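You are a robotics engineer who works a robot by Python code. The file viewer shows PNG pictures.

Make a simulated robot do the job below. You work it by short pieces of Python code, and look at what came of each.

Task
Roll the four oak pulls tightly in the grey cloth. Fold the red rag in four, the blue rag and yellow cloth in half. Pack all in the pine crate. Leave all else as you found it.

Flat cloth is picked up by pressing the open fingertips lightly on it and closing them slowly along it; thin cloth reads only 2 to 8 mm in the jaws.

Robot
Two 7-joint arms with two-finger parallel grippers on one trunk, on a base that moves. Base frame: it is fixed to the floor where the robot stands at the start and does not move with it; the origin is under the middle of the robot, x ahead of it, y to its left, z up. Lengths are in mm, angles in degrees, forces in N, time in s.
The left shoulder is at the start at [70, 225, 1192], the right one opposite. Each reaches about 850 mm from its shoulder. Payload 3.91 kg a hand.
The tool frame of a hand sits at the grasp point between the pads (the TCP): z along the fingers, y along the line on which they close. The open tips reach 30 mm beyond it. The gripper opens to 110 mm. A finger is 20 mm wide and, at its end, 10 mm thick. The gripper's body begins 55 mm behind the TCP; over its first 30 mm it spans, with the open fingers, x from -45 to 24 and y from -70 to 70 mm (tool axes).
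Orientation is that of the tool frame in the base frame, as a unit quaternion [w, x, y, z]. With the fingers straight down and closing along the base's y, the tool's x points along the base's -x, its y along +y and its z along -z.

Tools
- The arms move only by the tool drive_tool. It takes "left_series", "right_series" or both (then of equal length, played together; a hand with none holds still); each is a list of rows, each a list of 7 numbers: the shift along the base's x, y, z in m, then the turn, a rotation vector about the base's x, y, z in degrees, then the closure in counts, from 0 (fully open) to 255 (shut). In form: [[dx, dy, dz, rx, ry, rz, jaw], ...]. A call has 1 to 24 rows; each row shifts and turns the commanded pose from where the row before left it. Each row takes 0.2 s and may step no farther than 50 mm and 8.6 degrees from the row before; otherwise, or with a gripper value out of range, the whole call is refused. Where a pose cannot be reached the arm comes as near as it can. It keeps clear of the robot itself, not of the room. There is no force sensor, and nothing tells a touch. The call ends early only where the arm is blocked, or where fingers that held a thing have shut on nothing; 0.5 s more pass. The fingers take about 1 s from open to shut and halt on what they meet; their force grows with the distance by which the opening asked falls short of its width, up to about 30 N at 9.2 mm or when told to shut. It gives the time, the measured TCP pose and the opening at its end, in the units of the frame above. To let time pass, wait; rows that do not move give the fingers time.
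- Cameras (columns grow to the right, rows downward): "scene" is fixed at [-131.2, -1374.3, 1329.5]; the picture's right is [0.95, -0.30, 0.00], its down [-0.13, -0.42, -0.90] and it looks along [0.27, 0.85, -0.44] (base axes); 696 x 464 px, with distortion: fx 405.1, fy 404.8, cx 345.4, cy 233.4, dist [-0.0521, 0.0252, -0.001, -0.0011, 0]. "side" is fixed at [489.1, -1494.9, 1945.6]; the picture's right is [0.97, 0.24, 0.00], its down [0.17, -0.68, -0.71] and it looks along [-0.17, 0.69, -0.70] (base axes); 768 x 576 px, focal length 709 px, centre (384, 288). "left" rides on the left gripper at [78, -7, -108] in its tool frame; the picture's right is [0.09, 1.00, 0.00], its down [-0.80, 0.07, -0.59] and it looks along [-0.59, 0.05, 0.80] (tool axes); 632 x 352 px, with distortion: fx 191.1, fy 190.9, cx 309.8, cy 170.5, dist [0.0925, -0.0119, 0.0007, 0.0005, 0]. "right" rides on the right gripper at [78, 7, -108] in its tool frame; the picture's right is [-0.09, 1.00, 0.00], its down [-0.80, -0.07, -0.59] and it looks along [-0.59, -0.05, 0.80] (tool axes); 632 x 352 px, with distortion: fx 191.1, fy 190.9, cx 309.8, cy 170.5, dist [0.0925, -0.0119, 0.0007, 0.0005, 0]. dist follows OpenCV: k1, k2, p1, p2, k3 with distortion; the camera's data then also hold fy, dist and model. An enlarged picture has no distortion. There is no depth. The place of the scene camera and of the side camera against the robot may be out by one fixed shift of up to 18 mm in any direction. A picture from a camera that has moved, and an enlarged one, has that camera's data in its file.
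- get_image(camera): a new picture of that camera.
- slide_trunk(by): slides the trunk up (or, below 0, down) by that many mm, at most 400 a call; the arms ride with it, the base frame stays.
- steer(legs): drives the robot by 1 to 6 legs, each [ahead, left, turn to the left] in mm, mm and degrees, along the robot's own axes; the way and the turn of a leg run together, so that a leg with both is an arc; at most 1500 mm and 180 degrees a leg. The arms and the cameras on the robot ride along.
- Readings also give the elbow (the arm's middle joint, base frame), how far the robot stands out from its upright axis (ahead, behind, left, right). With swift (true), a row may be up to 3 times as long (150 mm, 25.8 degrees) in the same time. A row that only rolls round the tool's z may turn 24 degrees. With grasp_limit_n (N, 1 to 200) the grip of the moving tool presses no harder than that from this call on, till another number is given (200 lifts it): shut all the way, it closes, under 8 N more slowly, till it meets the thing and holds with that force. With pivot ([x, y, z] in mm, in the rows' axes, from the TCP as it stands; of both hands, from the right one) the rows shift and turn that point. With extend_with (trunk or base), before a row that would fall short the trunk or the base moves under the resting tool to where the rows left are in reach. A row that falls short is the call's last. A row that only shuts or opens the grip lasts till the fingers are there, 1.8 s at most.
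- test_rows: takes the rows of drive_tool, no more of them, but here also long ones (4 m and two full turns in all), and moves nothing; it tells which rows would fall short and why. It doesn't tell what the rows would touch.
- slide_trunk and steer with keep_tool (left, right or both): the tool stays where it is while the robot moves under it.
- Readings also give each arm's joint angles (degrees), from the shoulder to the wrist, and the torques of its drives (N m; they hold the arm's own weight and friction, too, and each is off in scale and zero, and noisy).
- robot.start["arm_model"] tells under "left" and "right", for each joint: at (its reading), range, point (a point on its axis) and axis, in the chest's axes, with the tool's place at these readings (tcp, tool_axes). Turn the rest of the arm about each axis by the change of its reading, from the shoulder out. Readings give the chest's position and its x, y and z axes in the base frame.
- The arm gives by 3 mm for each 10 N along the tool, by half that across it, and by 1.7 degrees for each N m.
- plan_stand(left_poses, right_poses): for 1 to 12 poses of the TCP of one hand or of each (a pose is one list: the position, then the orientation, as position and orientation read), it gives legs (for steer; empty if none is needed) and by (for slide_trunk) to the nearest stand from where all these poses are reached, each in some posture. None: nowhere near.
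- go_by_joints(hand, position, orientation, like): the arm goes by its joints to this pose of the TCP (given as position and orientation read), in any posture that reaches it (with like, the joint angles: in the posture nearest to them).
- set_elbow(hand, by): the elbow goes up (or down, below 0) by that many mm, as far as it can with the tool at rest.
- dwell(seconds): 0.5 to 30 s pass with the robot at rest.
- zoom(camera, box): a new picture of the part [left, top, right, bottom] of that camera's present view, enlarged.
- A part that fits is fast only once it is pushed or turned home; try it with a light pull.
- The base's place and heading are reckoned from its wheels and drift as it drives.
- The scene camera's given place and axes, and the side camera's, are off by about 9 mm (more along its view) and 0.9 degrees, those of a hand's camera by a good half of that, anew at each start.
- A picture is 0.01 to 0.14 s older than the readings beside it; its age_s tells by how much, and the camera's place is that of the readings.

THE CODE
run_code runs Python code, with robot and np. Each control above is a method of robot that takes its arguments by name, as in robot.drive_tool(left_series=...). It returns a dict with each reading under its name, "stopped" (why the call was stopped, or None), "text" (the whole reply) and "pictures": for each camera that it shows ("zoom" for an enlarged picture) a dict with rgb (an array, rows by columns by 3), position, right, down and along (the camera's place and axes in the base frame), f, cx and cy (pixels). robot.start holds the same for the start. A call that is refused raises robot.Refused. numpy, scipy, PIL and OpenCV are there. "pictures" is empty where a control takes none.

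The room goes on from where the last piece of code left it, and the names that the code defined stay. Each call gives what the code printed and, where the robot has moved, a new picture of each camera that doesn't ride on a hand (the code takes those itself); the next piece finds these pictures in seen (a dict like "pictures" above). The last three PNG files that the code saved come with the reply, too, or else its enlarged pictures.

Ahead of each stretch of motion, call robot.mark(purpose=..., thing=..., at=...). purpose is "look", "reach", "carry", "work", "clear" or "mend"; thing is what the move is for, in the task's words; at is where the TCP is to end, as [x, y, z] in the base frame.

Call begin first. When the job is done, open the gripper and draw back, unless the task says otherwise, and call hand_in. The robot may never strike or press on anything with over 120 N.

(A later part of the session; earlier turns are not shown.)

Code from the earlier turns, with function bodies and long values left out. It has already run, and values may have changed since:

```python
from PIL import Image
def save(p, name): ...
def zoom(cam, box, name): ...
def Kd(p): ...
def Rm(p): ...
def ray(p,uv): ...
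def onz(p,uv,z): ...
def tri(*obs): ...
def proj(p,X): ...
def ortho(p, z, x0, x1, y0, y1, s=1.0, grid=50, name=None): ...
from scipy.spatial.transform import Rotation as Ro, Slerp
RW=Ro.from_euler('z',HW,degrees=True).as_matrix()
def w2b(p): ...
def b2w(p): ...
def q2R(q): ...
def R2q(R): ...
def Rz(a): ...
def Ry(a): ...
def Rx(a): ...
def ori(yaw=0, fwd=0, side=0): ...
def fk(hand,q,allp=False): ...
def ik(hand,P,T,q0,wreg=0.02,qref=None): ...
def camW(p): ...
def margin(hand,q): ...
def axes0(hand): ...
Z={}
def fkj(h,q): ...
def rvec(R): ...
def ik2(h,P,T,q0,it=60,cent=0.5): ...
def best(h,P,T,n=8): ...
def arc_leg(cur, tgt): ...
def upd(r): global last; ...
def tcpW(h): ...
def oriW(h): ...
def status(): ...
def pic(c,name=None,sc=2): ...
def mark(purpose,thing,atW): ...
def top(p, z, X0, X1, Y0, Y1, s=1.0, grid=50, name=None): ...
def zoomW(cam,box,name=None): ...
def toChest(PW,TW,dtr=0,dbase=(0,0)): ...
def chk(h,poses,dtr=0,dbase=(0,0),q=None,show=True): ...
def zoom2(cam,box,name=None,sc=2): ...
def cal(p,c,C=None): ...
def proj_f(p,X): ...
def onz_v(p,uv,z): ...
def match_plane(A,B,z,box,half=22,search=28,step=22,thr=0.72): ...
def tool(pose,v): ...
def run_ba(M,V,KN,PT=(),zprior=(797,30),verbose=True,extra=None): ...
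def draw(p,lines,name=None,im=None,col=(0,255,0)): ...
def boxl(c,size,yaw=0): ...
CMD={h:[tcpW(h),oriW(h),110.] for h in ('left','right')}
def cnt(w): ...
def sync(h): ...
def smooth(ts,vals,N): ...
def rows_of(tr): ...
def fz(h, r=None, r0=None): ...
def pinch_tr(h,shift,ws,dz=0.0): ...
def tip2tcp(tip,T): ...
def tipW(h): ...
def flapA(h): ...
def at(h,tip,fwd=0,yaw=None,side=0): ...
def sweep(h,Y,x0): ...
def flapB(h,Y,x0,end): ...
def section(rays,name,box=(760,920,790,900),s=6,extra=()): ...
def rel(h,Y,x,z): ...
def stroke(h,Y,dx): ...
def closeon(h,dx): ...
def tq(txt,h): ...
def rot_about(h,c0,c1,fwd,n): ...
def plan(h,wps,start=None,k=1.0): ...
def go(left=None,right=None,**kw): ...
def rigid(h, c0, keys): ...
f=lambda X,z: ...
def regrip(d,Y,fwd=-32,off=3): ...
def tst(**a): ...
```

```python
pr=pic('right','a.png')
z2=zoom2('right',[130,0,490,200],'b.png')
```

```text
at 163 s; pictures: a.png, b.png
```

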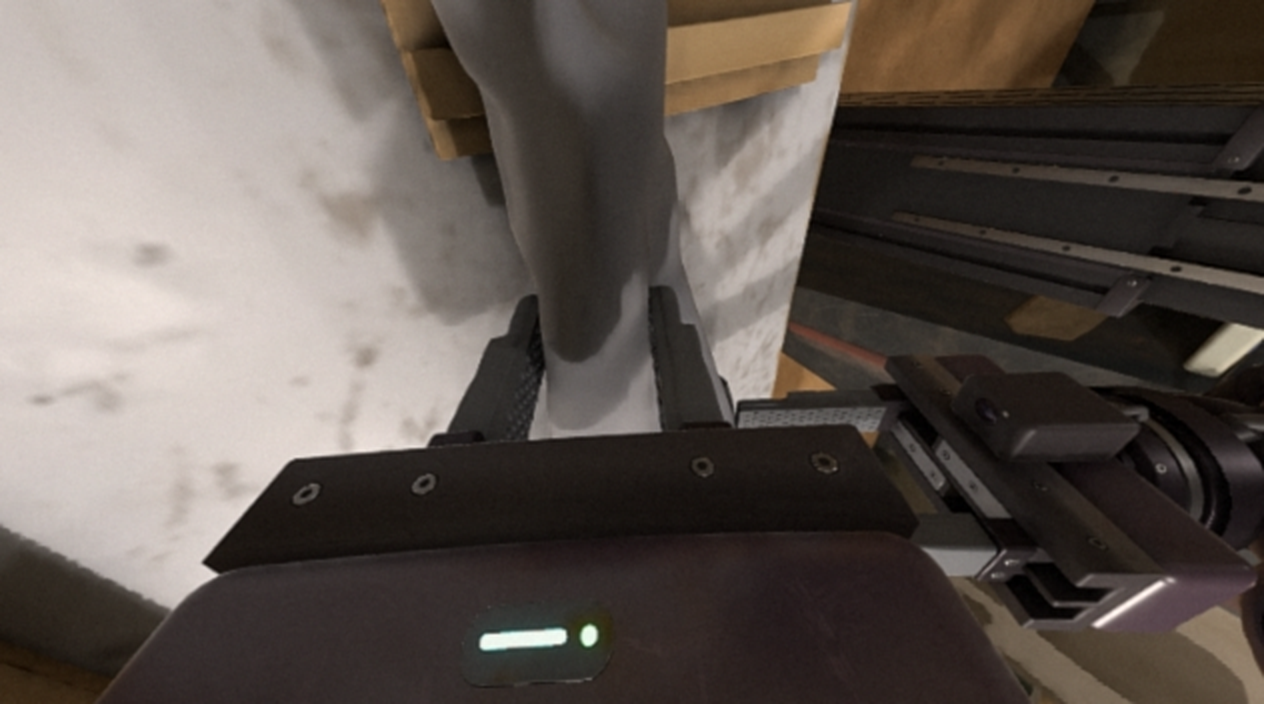

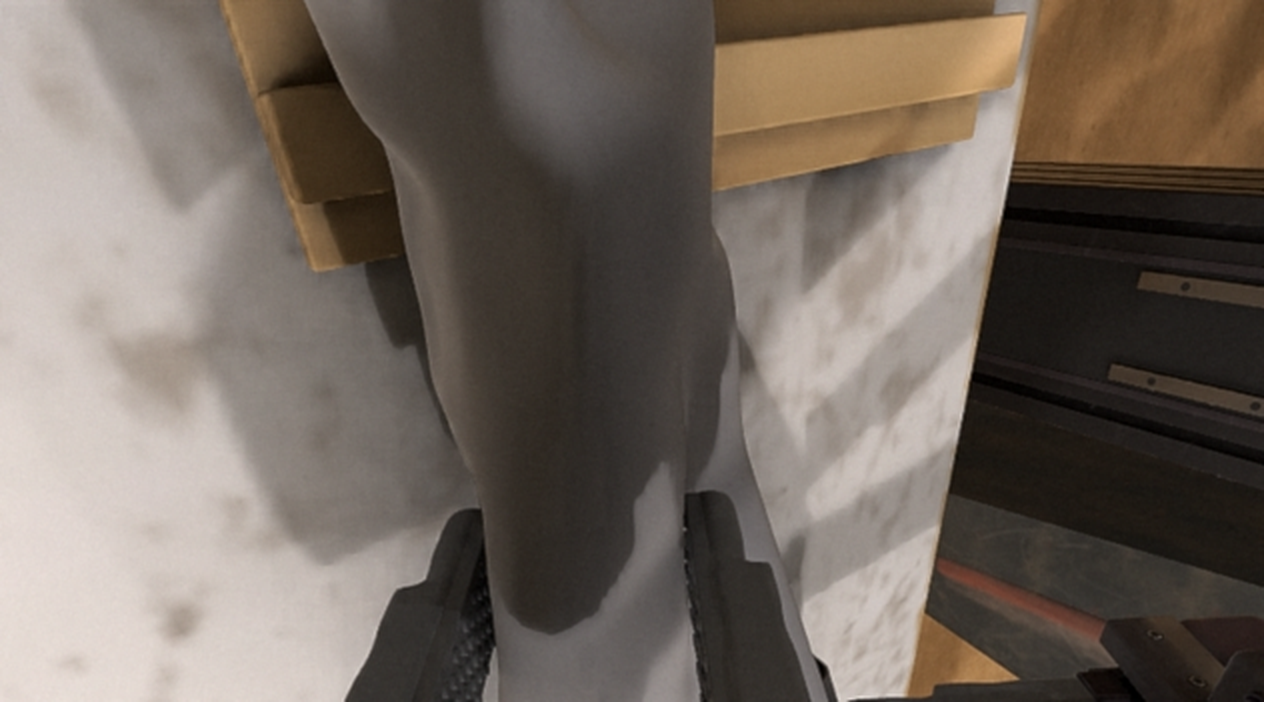

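```python
wl=[(3,np.array([728,533,903.]),ori(-90,42),56),(5,np.array([722,548,935.]),ori(-90,10),56)]
print(tst(left=wl))
```

```text
every row is in reach
at 163 s; pictures: scene, side
```

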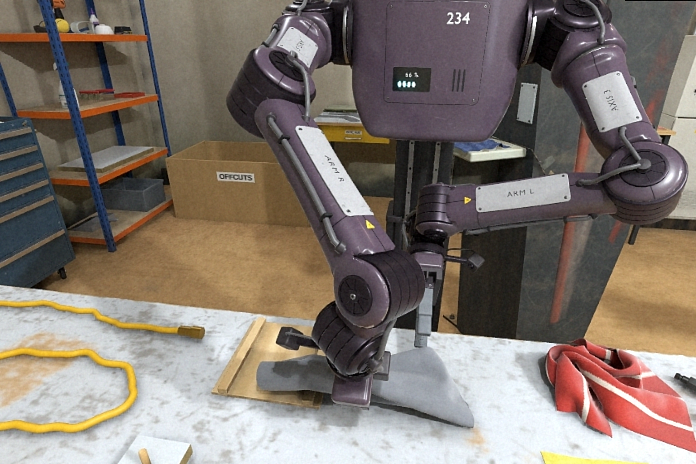

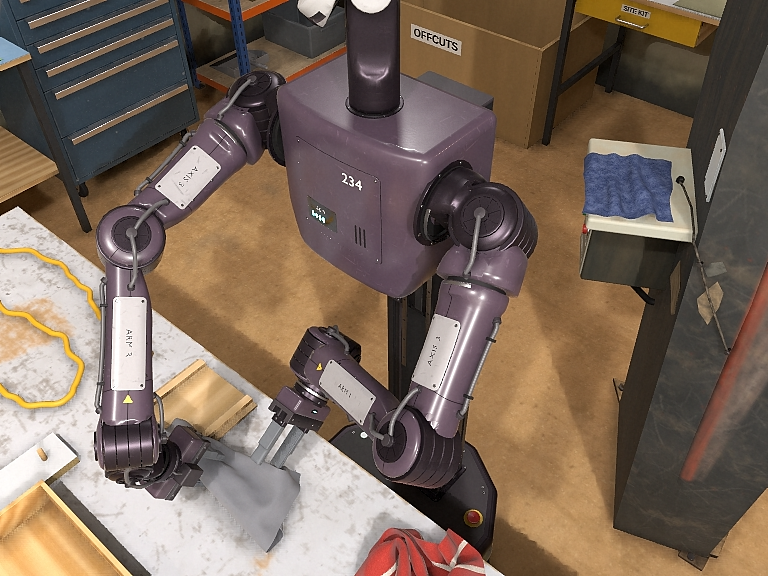

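```python
mark('mend','grey cloth',[722,548,935])
go(left=wl)
status()
z1=zoom2('scene',[240,330,520,464],'a.png')
z2=zoom2('side',[110,390,350,576],'b.png')
pl=pic('left','c.png')
```

```text
left t 166.8 [722.6 547.6 935.2] off [ 0.6 -0.4  0.2] rot [ 0.2 -0.2 -0.2] w 56.0 q [-11, 13, -38, 124, -24, -100, -27] tq [4.96, -2.75, 1.31, 7.56, 0.15, -0.07, -0.07]
t 166.8 stopped None baseW [412.8 514.7] head -116.4 chest z 1332.2
left [722.6 547.6 935.2] z [ 0.177  0.003 -0.984] y [ 0.984 -0.005  0.177] w 56.0 q [-11.0, 12.7, -38.4, 123.7, -23.5, -100.2, -26.6]
right [843.8 441.7 861.5] z [-0.532 -0.002 -0.847] y [-0.847  0.001  0.532] w 40.4 q [77.5, -1.1, -127.6, 48.9, -73.9, 39.0, 48.5]
at 167 s; pictures: scene, side, a.png, b.png, c.png
```

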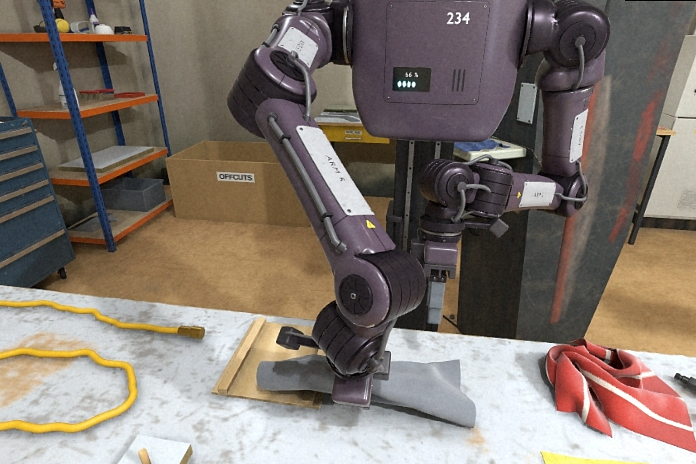

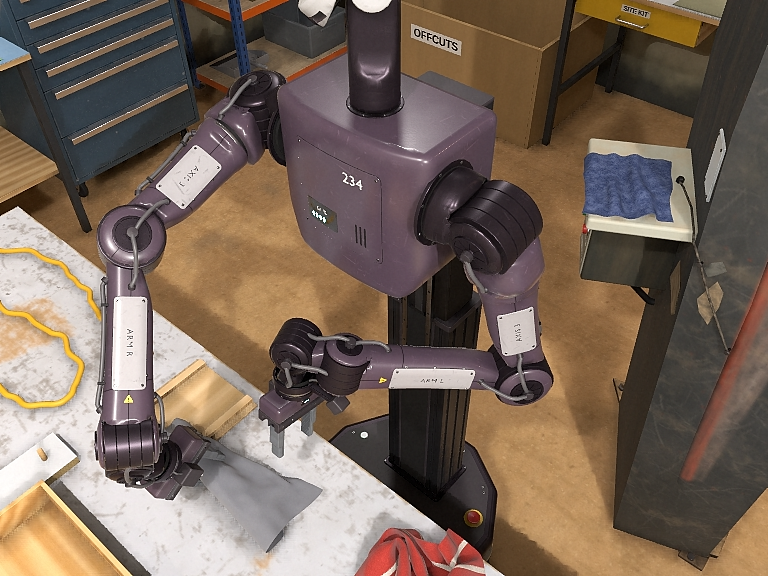

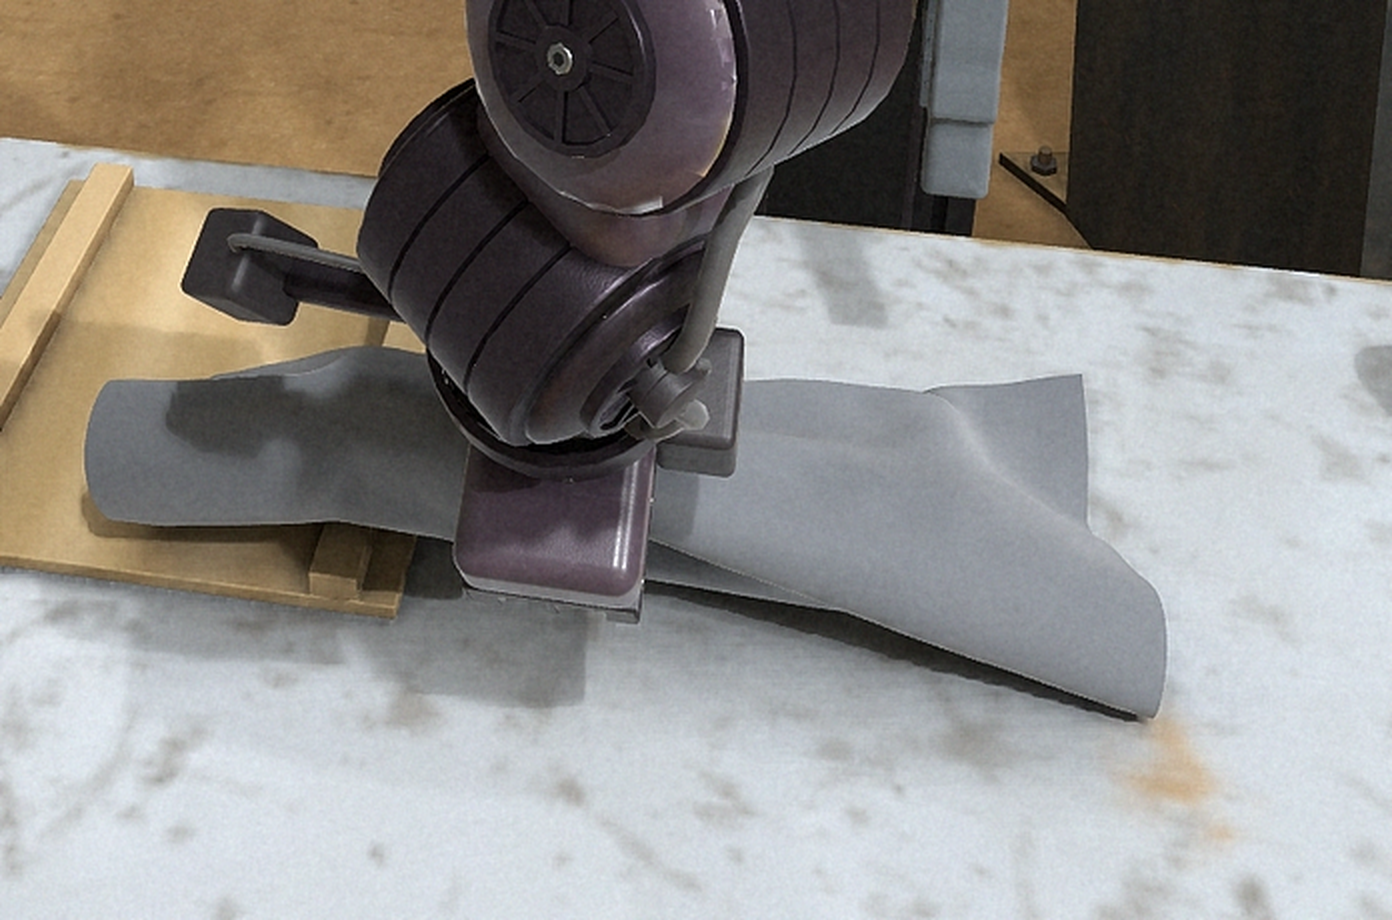

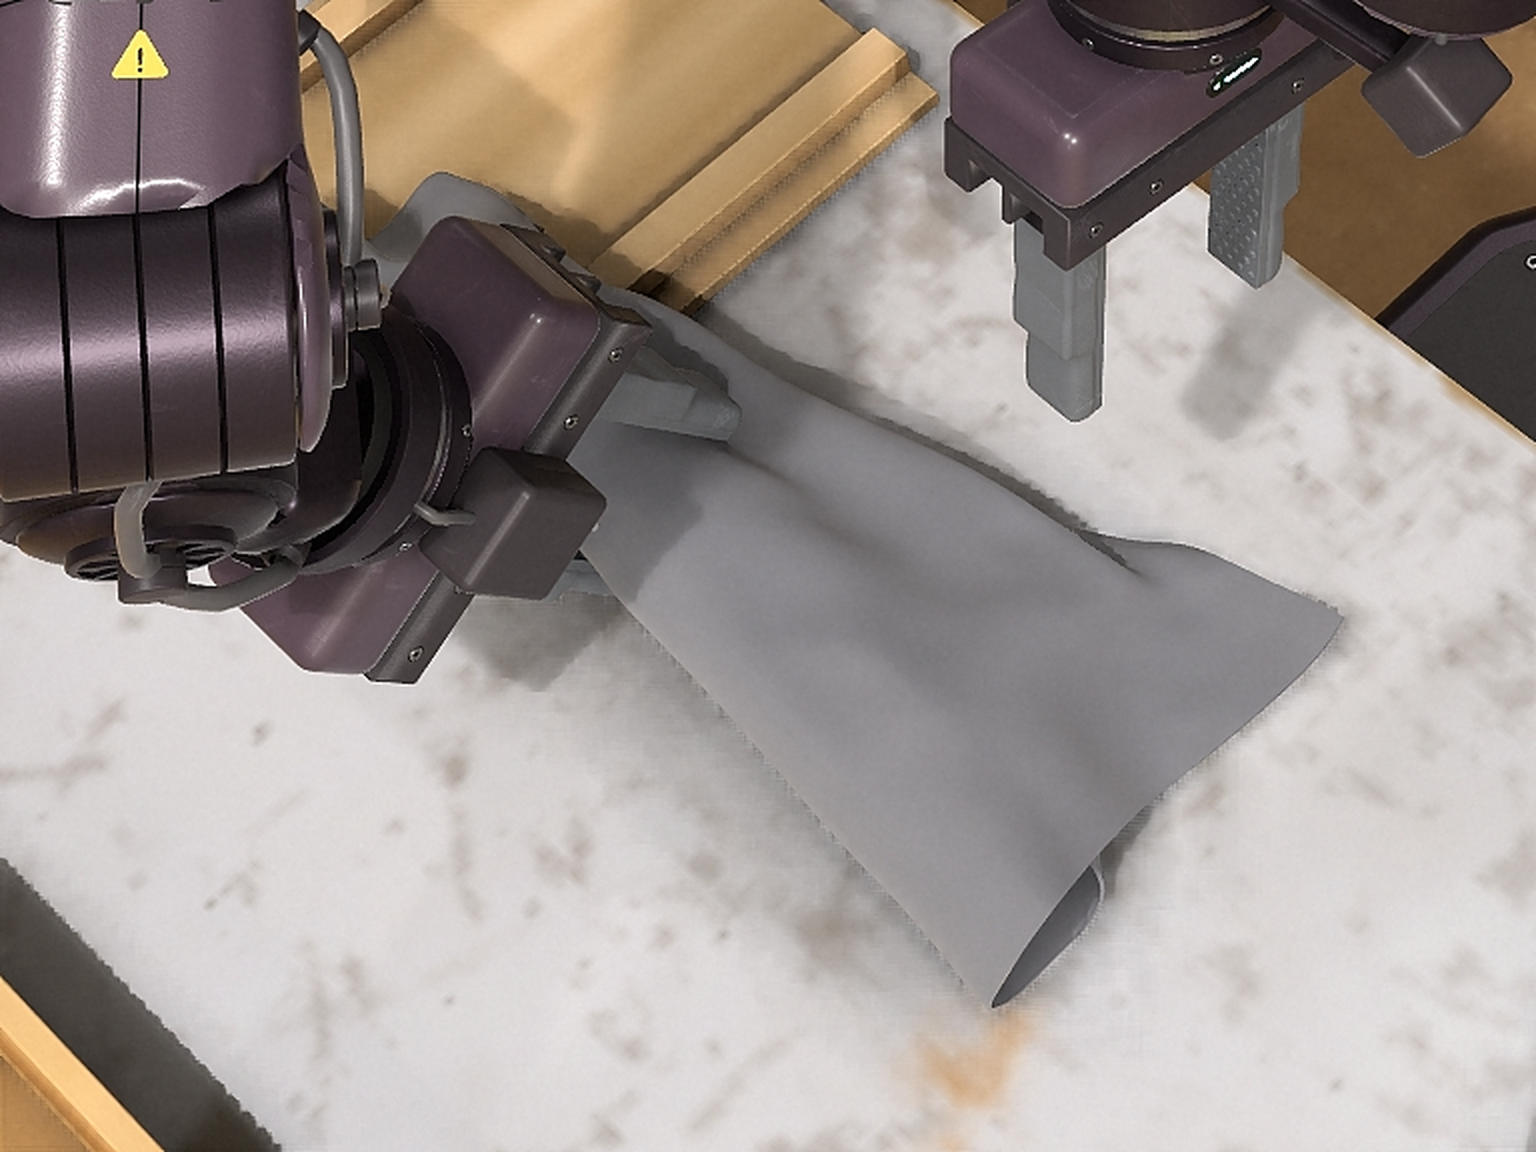

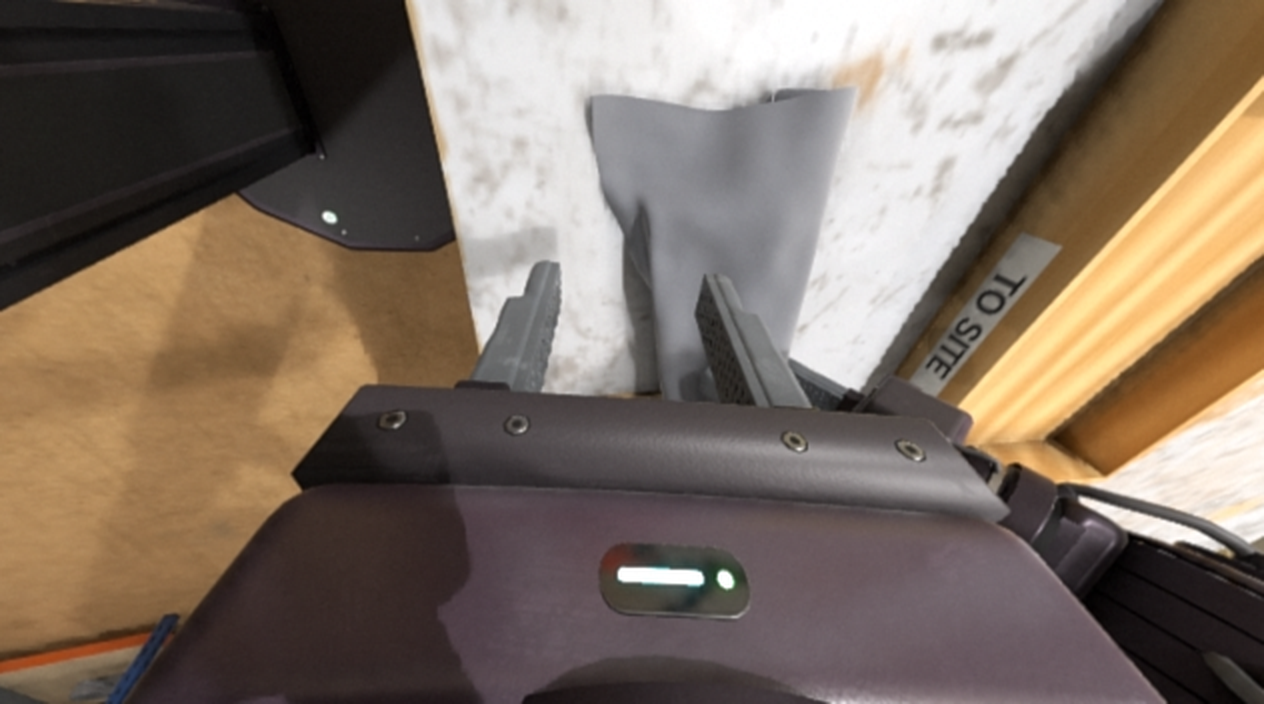

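```python
print({k:last[k] for k in last if 'elbow' in k})
print(b2w(np.array(last['left_elbow'])) if 'left_elbow' in last else None)
zl=zoom2('left',[250,20,490,200],'c.png')
a=top(cal(z2,'side') if False else z2,825,700,950,250,680,s=2.5,grid=25)
b=top(z1,825,700,950,250,680,s=2.5,grid=25)
Image.fromarray(np.vstack([a,b])).save('a.png')
c=top(pl,815,700,950,250,680,s=2.5,grid=25)
pr=pic('right')
d=top(pr,835,700,950,250,680,s=2.5,grid=25)
Image.fromarray(np.vstack([c,d])).save('b.png')
```

```text
{'left_elbow': [527.0, -746.0, 1039.0], 'right_elbow': [-52.0, -831.0, 1256.0]}
[ 446.44927411  796.82372307 1039.        ]
at 167 s; pictures: c.png, a.png, b.png
```

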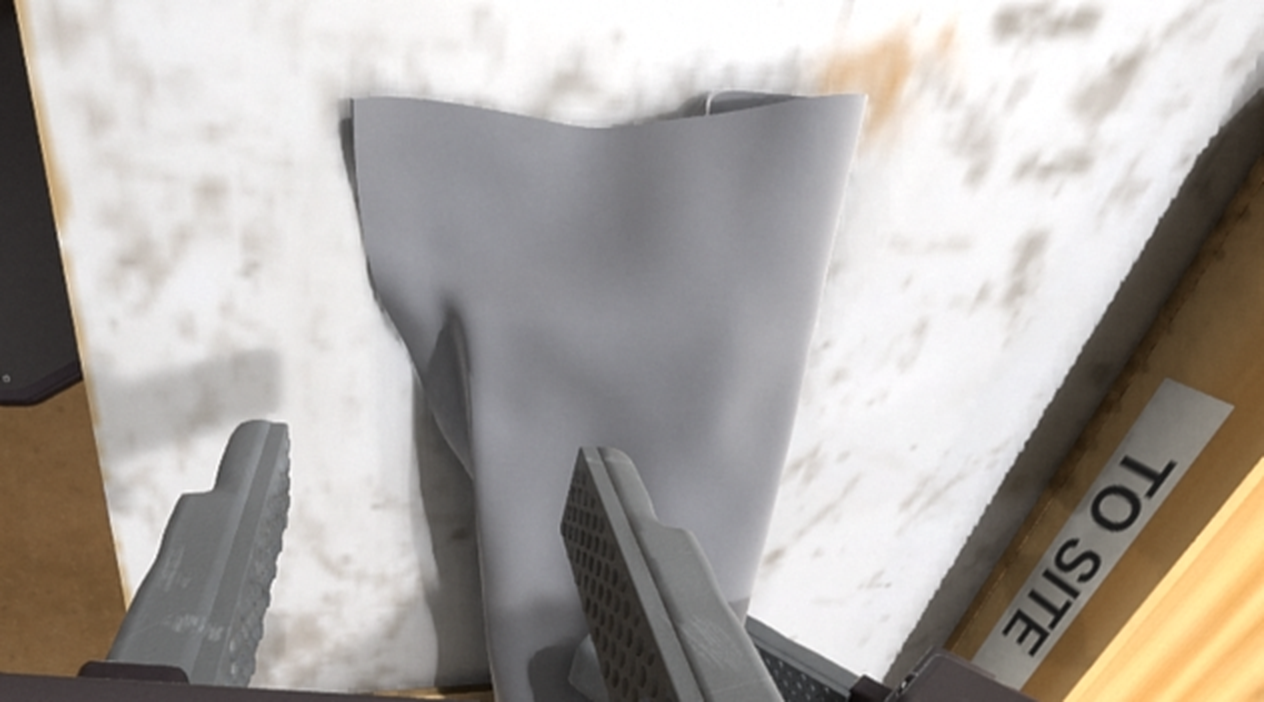

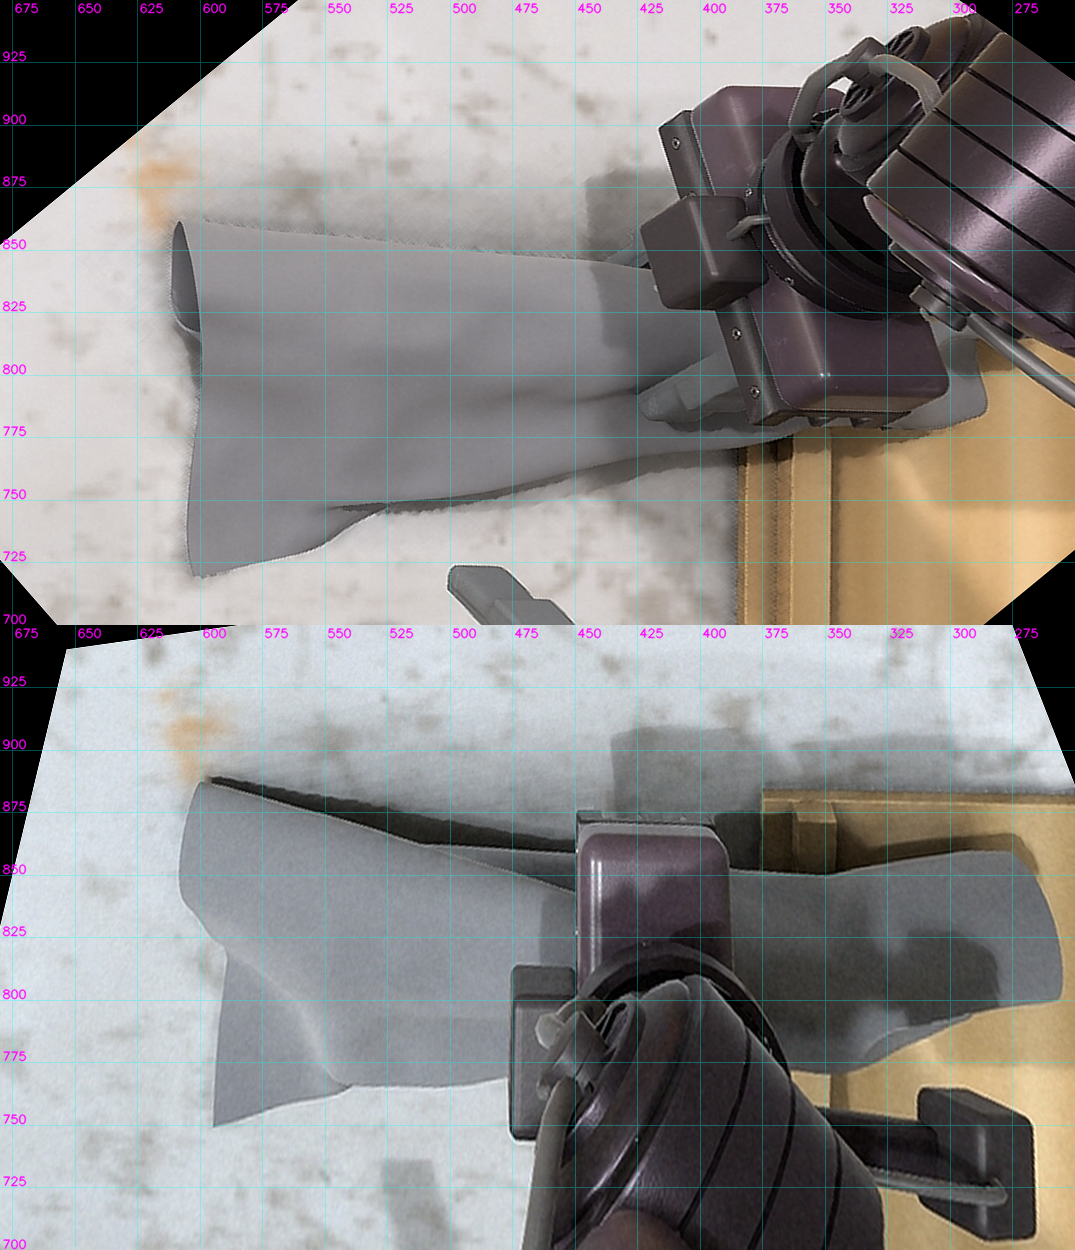

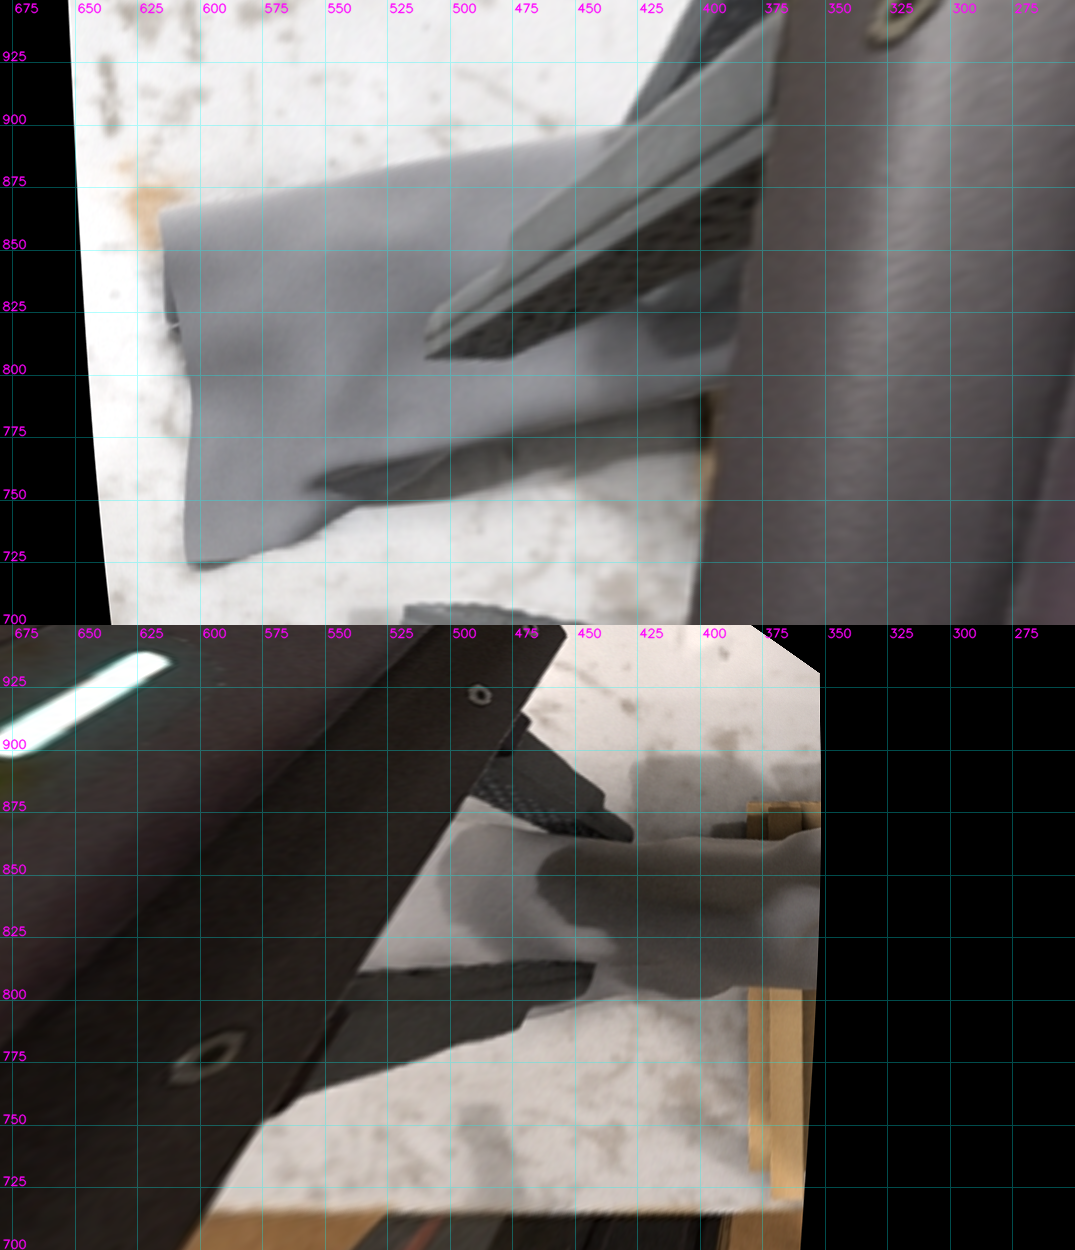

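```python
Pt=np.array([730,655,930.]);Tt=ori(-90,0)
res=best('left',*toChest(Pt,Tt),n=16)
for m,q,el in res[:8]: print(round(m),np.round(q),np.round(el))
def fkW(h,q):
    P,T,J,ps=fkj(h,q);C=np.array(last['chest axes']);c=np.array(last['chest position'])
    return b2w(C.T@P+c),RW.T@C.T@T,np.array([b2w(C.T@p+c) for p in ps])
q0=np.array(last['left_joint angles'])
print(fkW('left',q0)[0])
qt,e,el=ik2('left',*toChest(Pt,Tt),[50,10,-115,100,-60,-50,70],it=80);print(np.round(qt),e)
for s in np.linspace(0,1,7):
    P,T,ps=fkW('left',q0+(qt-q0)*s);print(np.round(P),np.round(T[:,2],2),'elbow',np.round(ps[3]))
print([k for k in last.keys()])
```

```text
12 [  79.   42. -109.  123.  -72.  -21.   80.] [298. 413. -51.]
9 [ -23.   -4.   -9.  126.  -26. -106.  -57.] [ -30.  204. -284.]
9 [ -23.   -4.   -8.  126.  -28. -106.  -57.] [ -30.  201. -284.]
9 [ -15.   19.  -31.  126.   29. -106.  -83.] [  12.  313. -283.]
9 [  74.   43. -104.  122.  -75.  -23.   79.] [290. 417. -67.]
8 [ -13.   20.  -33.  126.   34. -107.  -85.] [  20.  322. -282.]
8 [  74.   43. -103.  122.  -76.  -23.   78.] [289. 418. -69.]
8 [ -10.   23.  -37.  126.   41. -107.  -88.] [  33.  333. -280.]
[720.29453017 549.67413763 936.35789854]
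[  81.   41. -111.  123.  -71.  -20.   80.] 3.1760849456117275e-13
[720. 550. 936.] [ 0.18  0.   -0.98] elbow [ 447.  799. 1039.]
[754. 479. 979.] [ 0.42 -0.22 -0.88] elbow [ 523.  820. 1043.]
[748. 432. 998.] [ 0.46 -0.41 -0.79] elbow [ 592.  841. 1067.]
[727. 427. 986.] [ 0.36 -0.5  -0.79] elbow [ 651.  862. 1108.]
[715. 469. 955.] [ 0.23 -0.44 -0.87] elbow [ 694.  884. 1162.]
[719. 550. 930.] [ 0.11 -0.25 -0.96] elbow [ 718.  905. 1224.]
[730. 655. 930.] [-0. -0. -1.] elbow [ 723.  927. 1286.]
['stopped', 'text', 'clock', 'left_position', 'left_orientation', 'left_gripper_width', 'left_joint angles', 'left_joint torques', 'left_elbow', 'right_position', 'right_orientation', 'right_gripper_width', 'right_joint angles', 'right_joint torques', 'right_elbow', "left joints allow a turn about the tool's z of", 'trunk travel left (down, up)', 'robot x, y, heading', 'stands out', 'chest position', 'chest axes', 'pictures']
at 167 s; pictures: none, as the robot has not moved
```

```python
def nulltrace(h,P,T,q,steps=80):
    p,t=toChest(P,T);q,e,el=ik2(h,p,t,q,it=40,cent=0);out=[]
    rg=Z[h][6];prev=None
    for i in range(steps):
        P_,T_,J,ps=fkj(h,q);n=np.linalg.svd(J)[2][-1]
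        if prev is None:
            if fkj(h,q+n)[3][3][2]<ps[3][2]: n=-n
        elif n@prev<0: n=-n
        prev=n;q=q+4*n
        for k in range(4):
            P_,T_,J,ps=fkj(h,q);q=q+np.linalg.pinv(J)@np.r_[p-P_,300*rvec(t@T_.T)]
        out.append((ps[3][2],margin(h,q),q.copy()))
    return out
for P,T in [(tcpW('left'),oriW('left')),(Pt,Tt),(np.array([780,660,930.]),Tt),(np.array([730,655,930.]),ori(-90,20))]:
    o=nulltrace('left',P,T,q0,60)
    print(P,[(int(a),int(b)) for a,b,c in o[::4]])
    i=int(np.argmin([b for a,b,c in o[:45]]));print(np.round(o[i][2]))
```

```text
[722.62609957 547.64747806 935.2       ] [(-293, 14), (-291, 15), (-288, 15), (-285, 14), (-280, 14), (-275, 12), (-269, 11), (-260, 8), (-247, 5), (-231, -3), (-210, -13), (-184, -22), (-156, -30), (-125, -38), (-94, -46)]
[  52.   18. -113.  113.  106. -123.  -83.]
[730. 655. 930.] [(-284, 9), (-281, 7), (-276, 6), (-268, 0), (-256, -6), (-241, -13), (-221, -20), (-200, -27), (-180, -32), (-161, -36), (-144, -38), (-129, -41), (-115, -45), (-102, -48), (-88, -52)]
[  30.  -63.   80.  115. -125. -141.  -36.]
[780. 660. 930.] [(-294, 7), (-291, 5), (-285, 3), (-276, 0), (-264, -6), (-247, -13), (-227, -19), (-206, -24), (-185, -29), (-165, -32), (-146, -35), (-129, -40), (-112, -44), (-95, -48), (-78, -53)]
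[  42.  -58.   87.  105. -124. -148.  -35.]
[730. 655. 930.] [(-247, 10), (-243, 9), (-241, 9), (-240, 10), (-242, 10), (-244, 11), (-248, 11), (-251, 12), (-254, 7), (-253, -4), (-247, -14), (-234, -22), (-218, -29), (-199, -35), (-177, -40)]
[  19.   38.  -85.  127.  107.  -93. -111.]
at 167 s; pictures: none, as the robot has not moved
```

```python
def quatW(T):
    x,y,z,w=Ro.from_matrix(RW@T).as_quat();return [float(w),float(x),float(y),float(z)]
Pt=np.array([735,675,935.]);Tt=ori(-90,0)
qt,e,el=ik2('left',*toChest(Pt,Tt),[50,10,-115,100,-60,-50,70],it=80);print(np.round(qt),e)
print(quatW(oriW('left')),last['left_orientation'])
mark('mend','grey cloth',Pt)
try:
    upd(robot.go_by_joints(hand='left',position=[float(v) for v in w2b(Pt)],orientation=quatW(Tt),like=[float(v) for v in qt]))
    print(last['text'][:600])
except robot.Refused as e: print('refused',e)
sync('left');status();print(CMD['right'][2])
```

```text
[  81.   46. -110.  124.  -71.  -20.   76.] 1.4436495435756594e-13
[0.08699921701057034, 0.9709912611179747, -0.2219980020269726, -0.017999838002186963] [0.087, 0.971, -0.222, -0.018]
clock: 170.7
left_position: [293.2, -954.2, 934.9]
left_orientation: [-0.001, 0.975, -0.222, 0.0]
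left_gripper_width: 56.0
left_joint angles: [78.3, 47.2, -107.2, 124.3, -72.7, -21.1, 75.6]
left_joint torques: [12.32, 1.22, 7.96, 2.98, -0.15, -0.04, 0.04]
left_elbow: [553.0, -1040.0, 1283.0]
right_position: [35.8, -952.1, 861.4]
right_orientation: [0.06, 0.213, 0.937, 0.271]
right_gripper_width: 39.2
right_joint angles: [77.4, -1.2, -127.7, 48.7, -74.0, 39.1, 48.5]
right_joint torques: [23.32, -1.1, 3.9, -2.2, -0.43, 0.43, -0.06]
right_elbow: [-51.0, -831.0, 1256.0]
trunk travel left (down, up
t 170.7 stopped None baseW [412.8 514.7] head -116.4 chest z 1332.9
left [735.  675.4 934.9] z [-0.002 -0.    -1.   ] y [ 1.    -0.003 -0.002] w 56.0 q [78.3, 47.2, -107.2, 124.3, -72.7, -21.1, 75.6]
right [843.9 442.2 861.4] z [-0.533 -0.002 -0.846] y [-0.846  0.003  0.533] w 39.2 q [77.4, -1.2, -127.7, 48.7, -74.0, 39.1, 48.5]
0.0
at 171 s; pictures: scene, side
```

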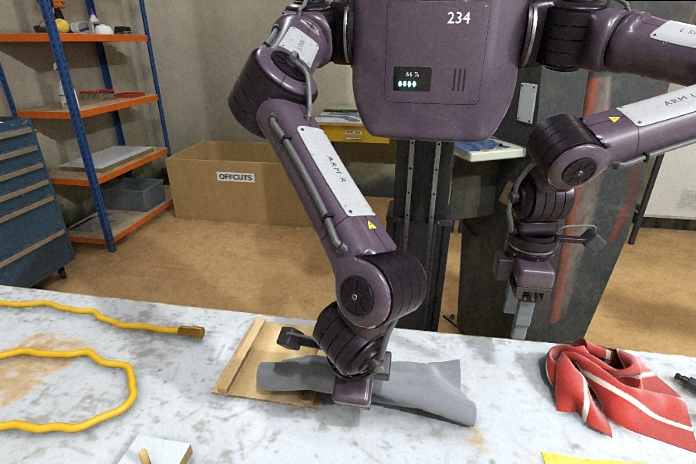

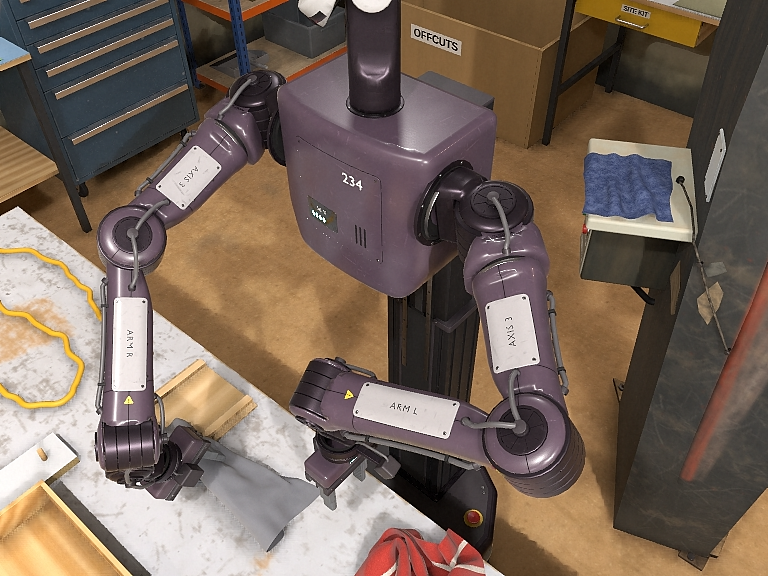

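```python
mark('mend','grey cloth with the oak pulls',[772,532,898])
go(right=[(3,[828,448,880],ori(90,-18),0),(5,[772,532,898],ori(90,0),0)])
z1=zoom2('scene',[290,320,520,464],'a.png')
z2=zoom2('side',[150,390,380,576],'b.png')
pl=pic('left','c.png');pr=pic('right')
```

```text
!! clock: 172.6
left_position: [292.5, -954.3, 935.1]
left_orientation: [-0.002, 0.975, -0.222, 0.0]
left_gripper_width: 56.0
left_joint angles: [78.3, 47.2, -107.1, 124.3, -72.7, -21.0, 75.6]
left_joint torques: [12.65, 1.68, 7.36, 3.18, -0.18, -0.1, 0.11]
left_elbow: [553.0, -1040.0, 1283.0]
right_position: [104.7, -929.5, 893.0]
right_orientation: [0.012, 0.22, 0.974, 0.047]
right_gripper_width: 20.4
right_joint angles: [82.2, 12.7, -114.8, 93.5, -64.8, -3.8, 79.9]
right_joint torques: [22.08, -0.39, 7.56, 1.19, -0.07, 0.26, 0.05]
right_elbow: [-116.0, -803.0, 1285.0]
right joints allow a turn about the tool's z of: [100.0, -270.0]
trunk travel left (down, up): [-828.0, 112.0]
robot x, y, heading: [286.8, -594.2, -116.4]
stands out: [460.0, 260.0, 500.0, 340.0]
chest position: [287.1, -602.3, 1332.9]
chest axes: [[-0.4393, -0.8983, -0.0041], [0.8983, -0.4393, -0.0004], [-0.0015, -0.0039, 1.0]]
stopped in row 6 (right hand): the held thing left the tool; the commanded pose is now the measured one
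right t 172.6 [793.9 494.7 893. ] off [ 21.9 -37.3  -5. ] rot [0.2 5.6 0. ] w 20.4 q [82, 13, -115, 94, -65, -4, 80] tq [22.08, -0.39, 7.56, 1.19, -0.07, 0.26, 0.05]
at 174 s; pictures: scene, side, a.png, b.png, c.png
```

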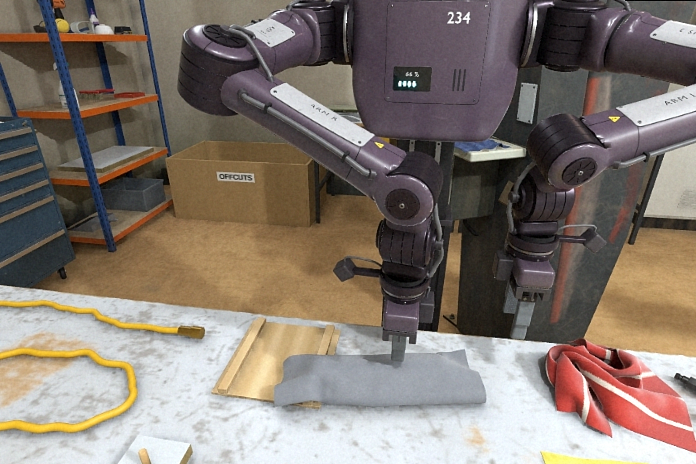

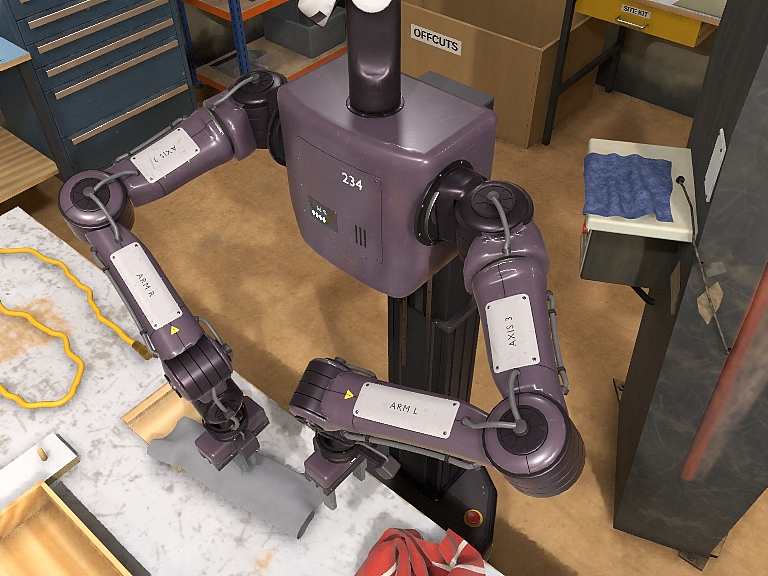

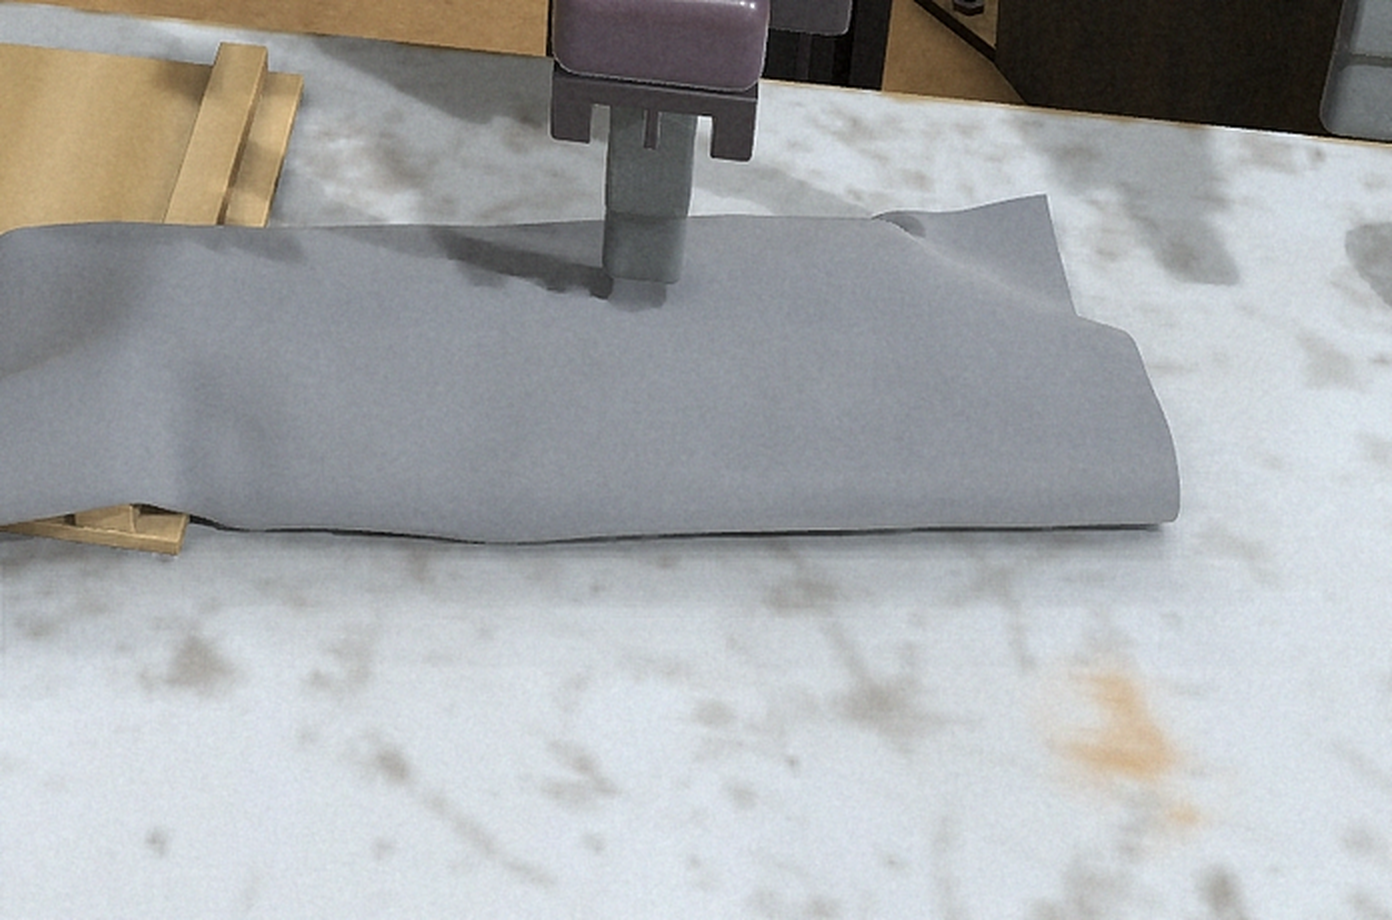

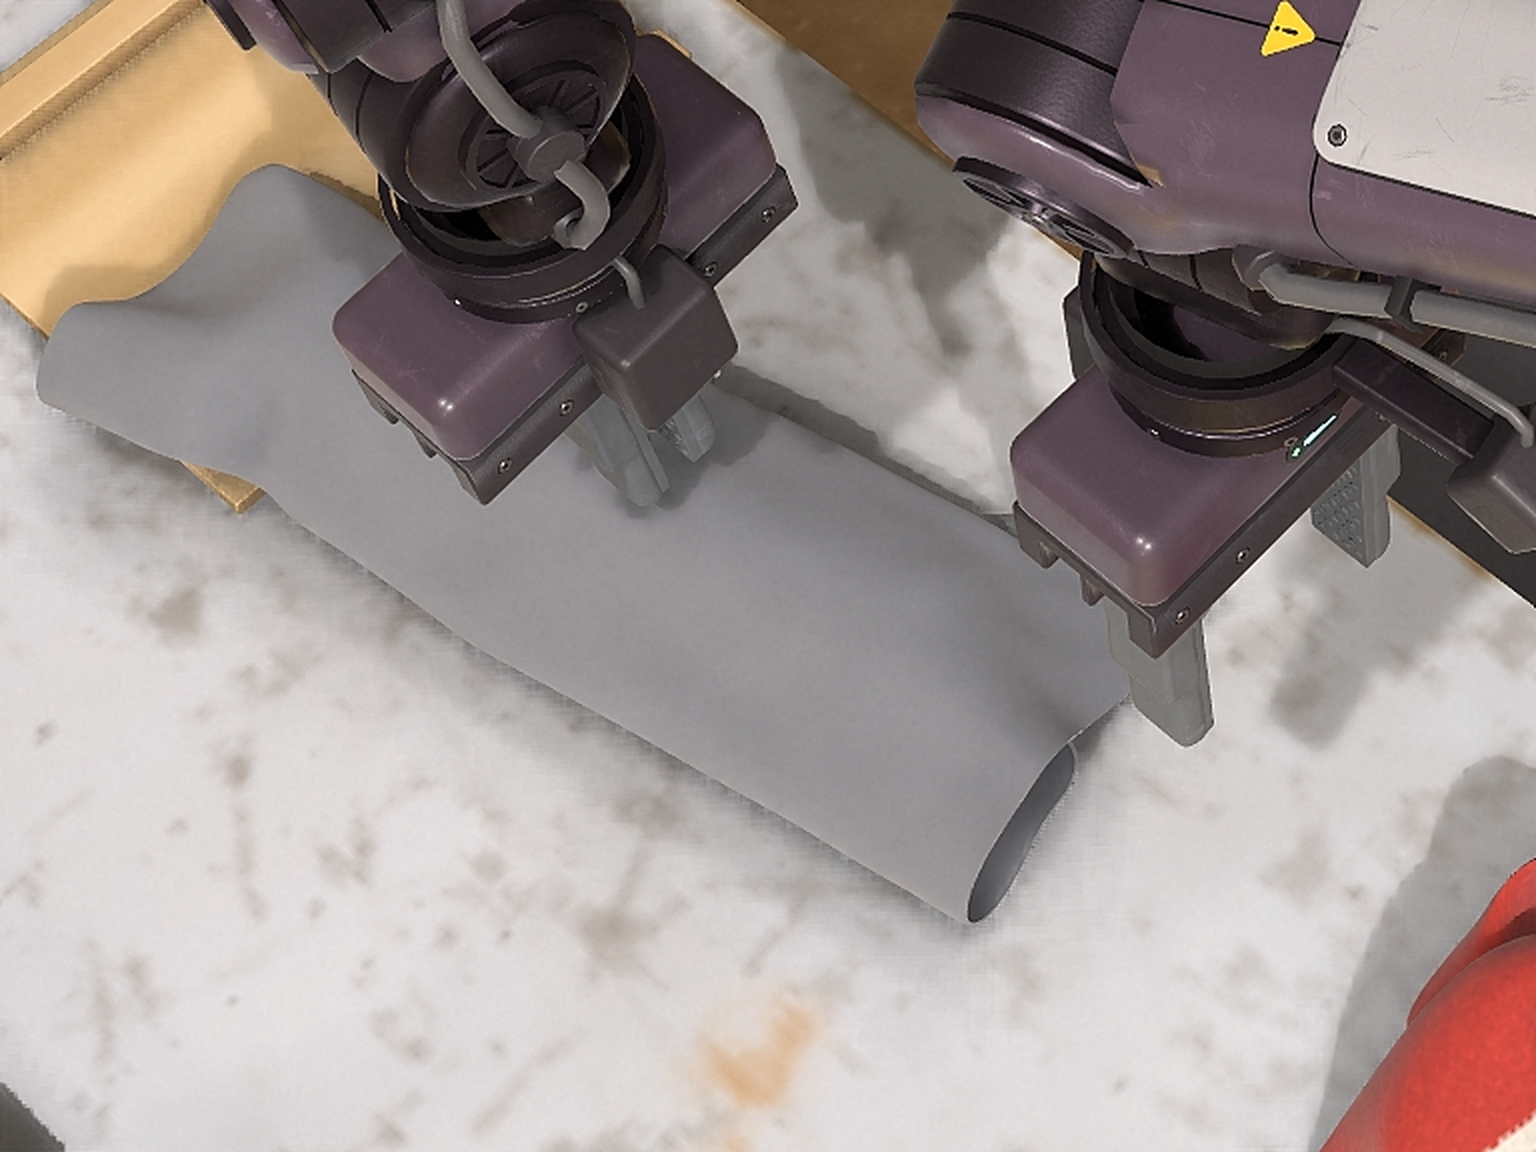

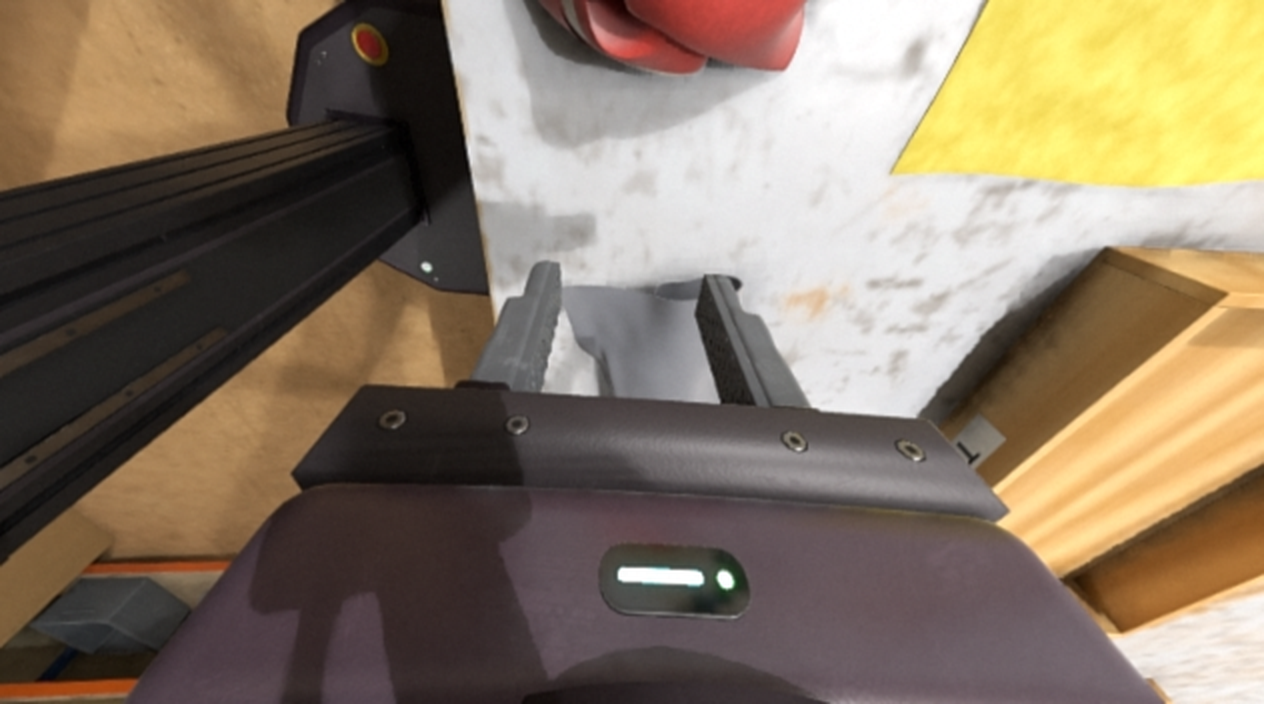

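```python
sync('right');status()
z1=zoom2('scene',[250,320,520,464])
pr=pic('right','c.png')
a=top(cal(z2,'side'),815,680,930,270,700,s=2.5,grid=25)
b=top(cal(z1,'scene'),815,680,930,270,700,s=2.5,grid=25)
Image.fromarray(np.vstack([a,b])).save('a.png')
c=top(cal(pl,'left'),805,680,930,270,700,s=2.5,grid=25)
d=top(cal(pr,'right'),825,680,930,270,700,s=2.5,grid=25)
Image.fromarray(np.vstack([c,d])).save('b.png')
```

```text
t 172.6 stopped stopped in row 6 (right hand): the held thing left the tool; the commanded pose is now the measured one baseW [412.8 514.7] head -116.4 chest z 1332.9
left [735.4 674.8 935.1] z [-0.004 -0.001 -1.   ] y [ 1.    -0.003 -0.004] w 56.0 q [78.3, 47.2, -107.1, 124.3, -72.7, -21.0, 75.6]
right [793.9 494.7 893. ] z [-0.097  0.003 -0.995] y [-0.995 -0.001  0.097] w 20.4 q [82.2, 12.7, -114.8, 93.5, -64.8, -3.8, 79.9]
at 174 s; pictures: c.png, a.png, b.png
```

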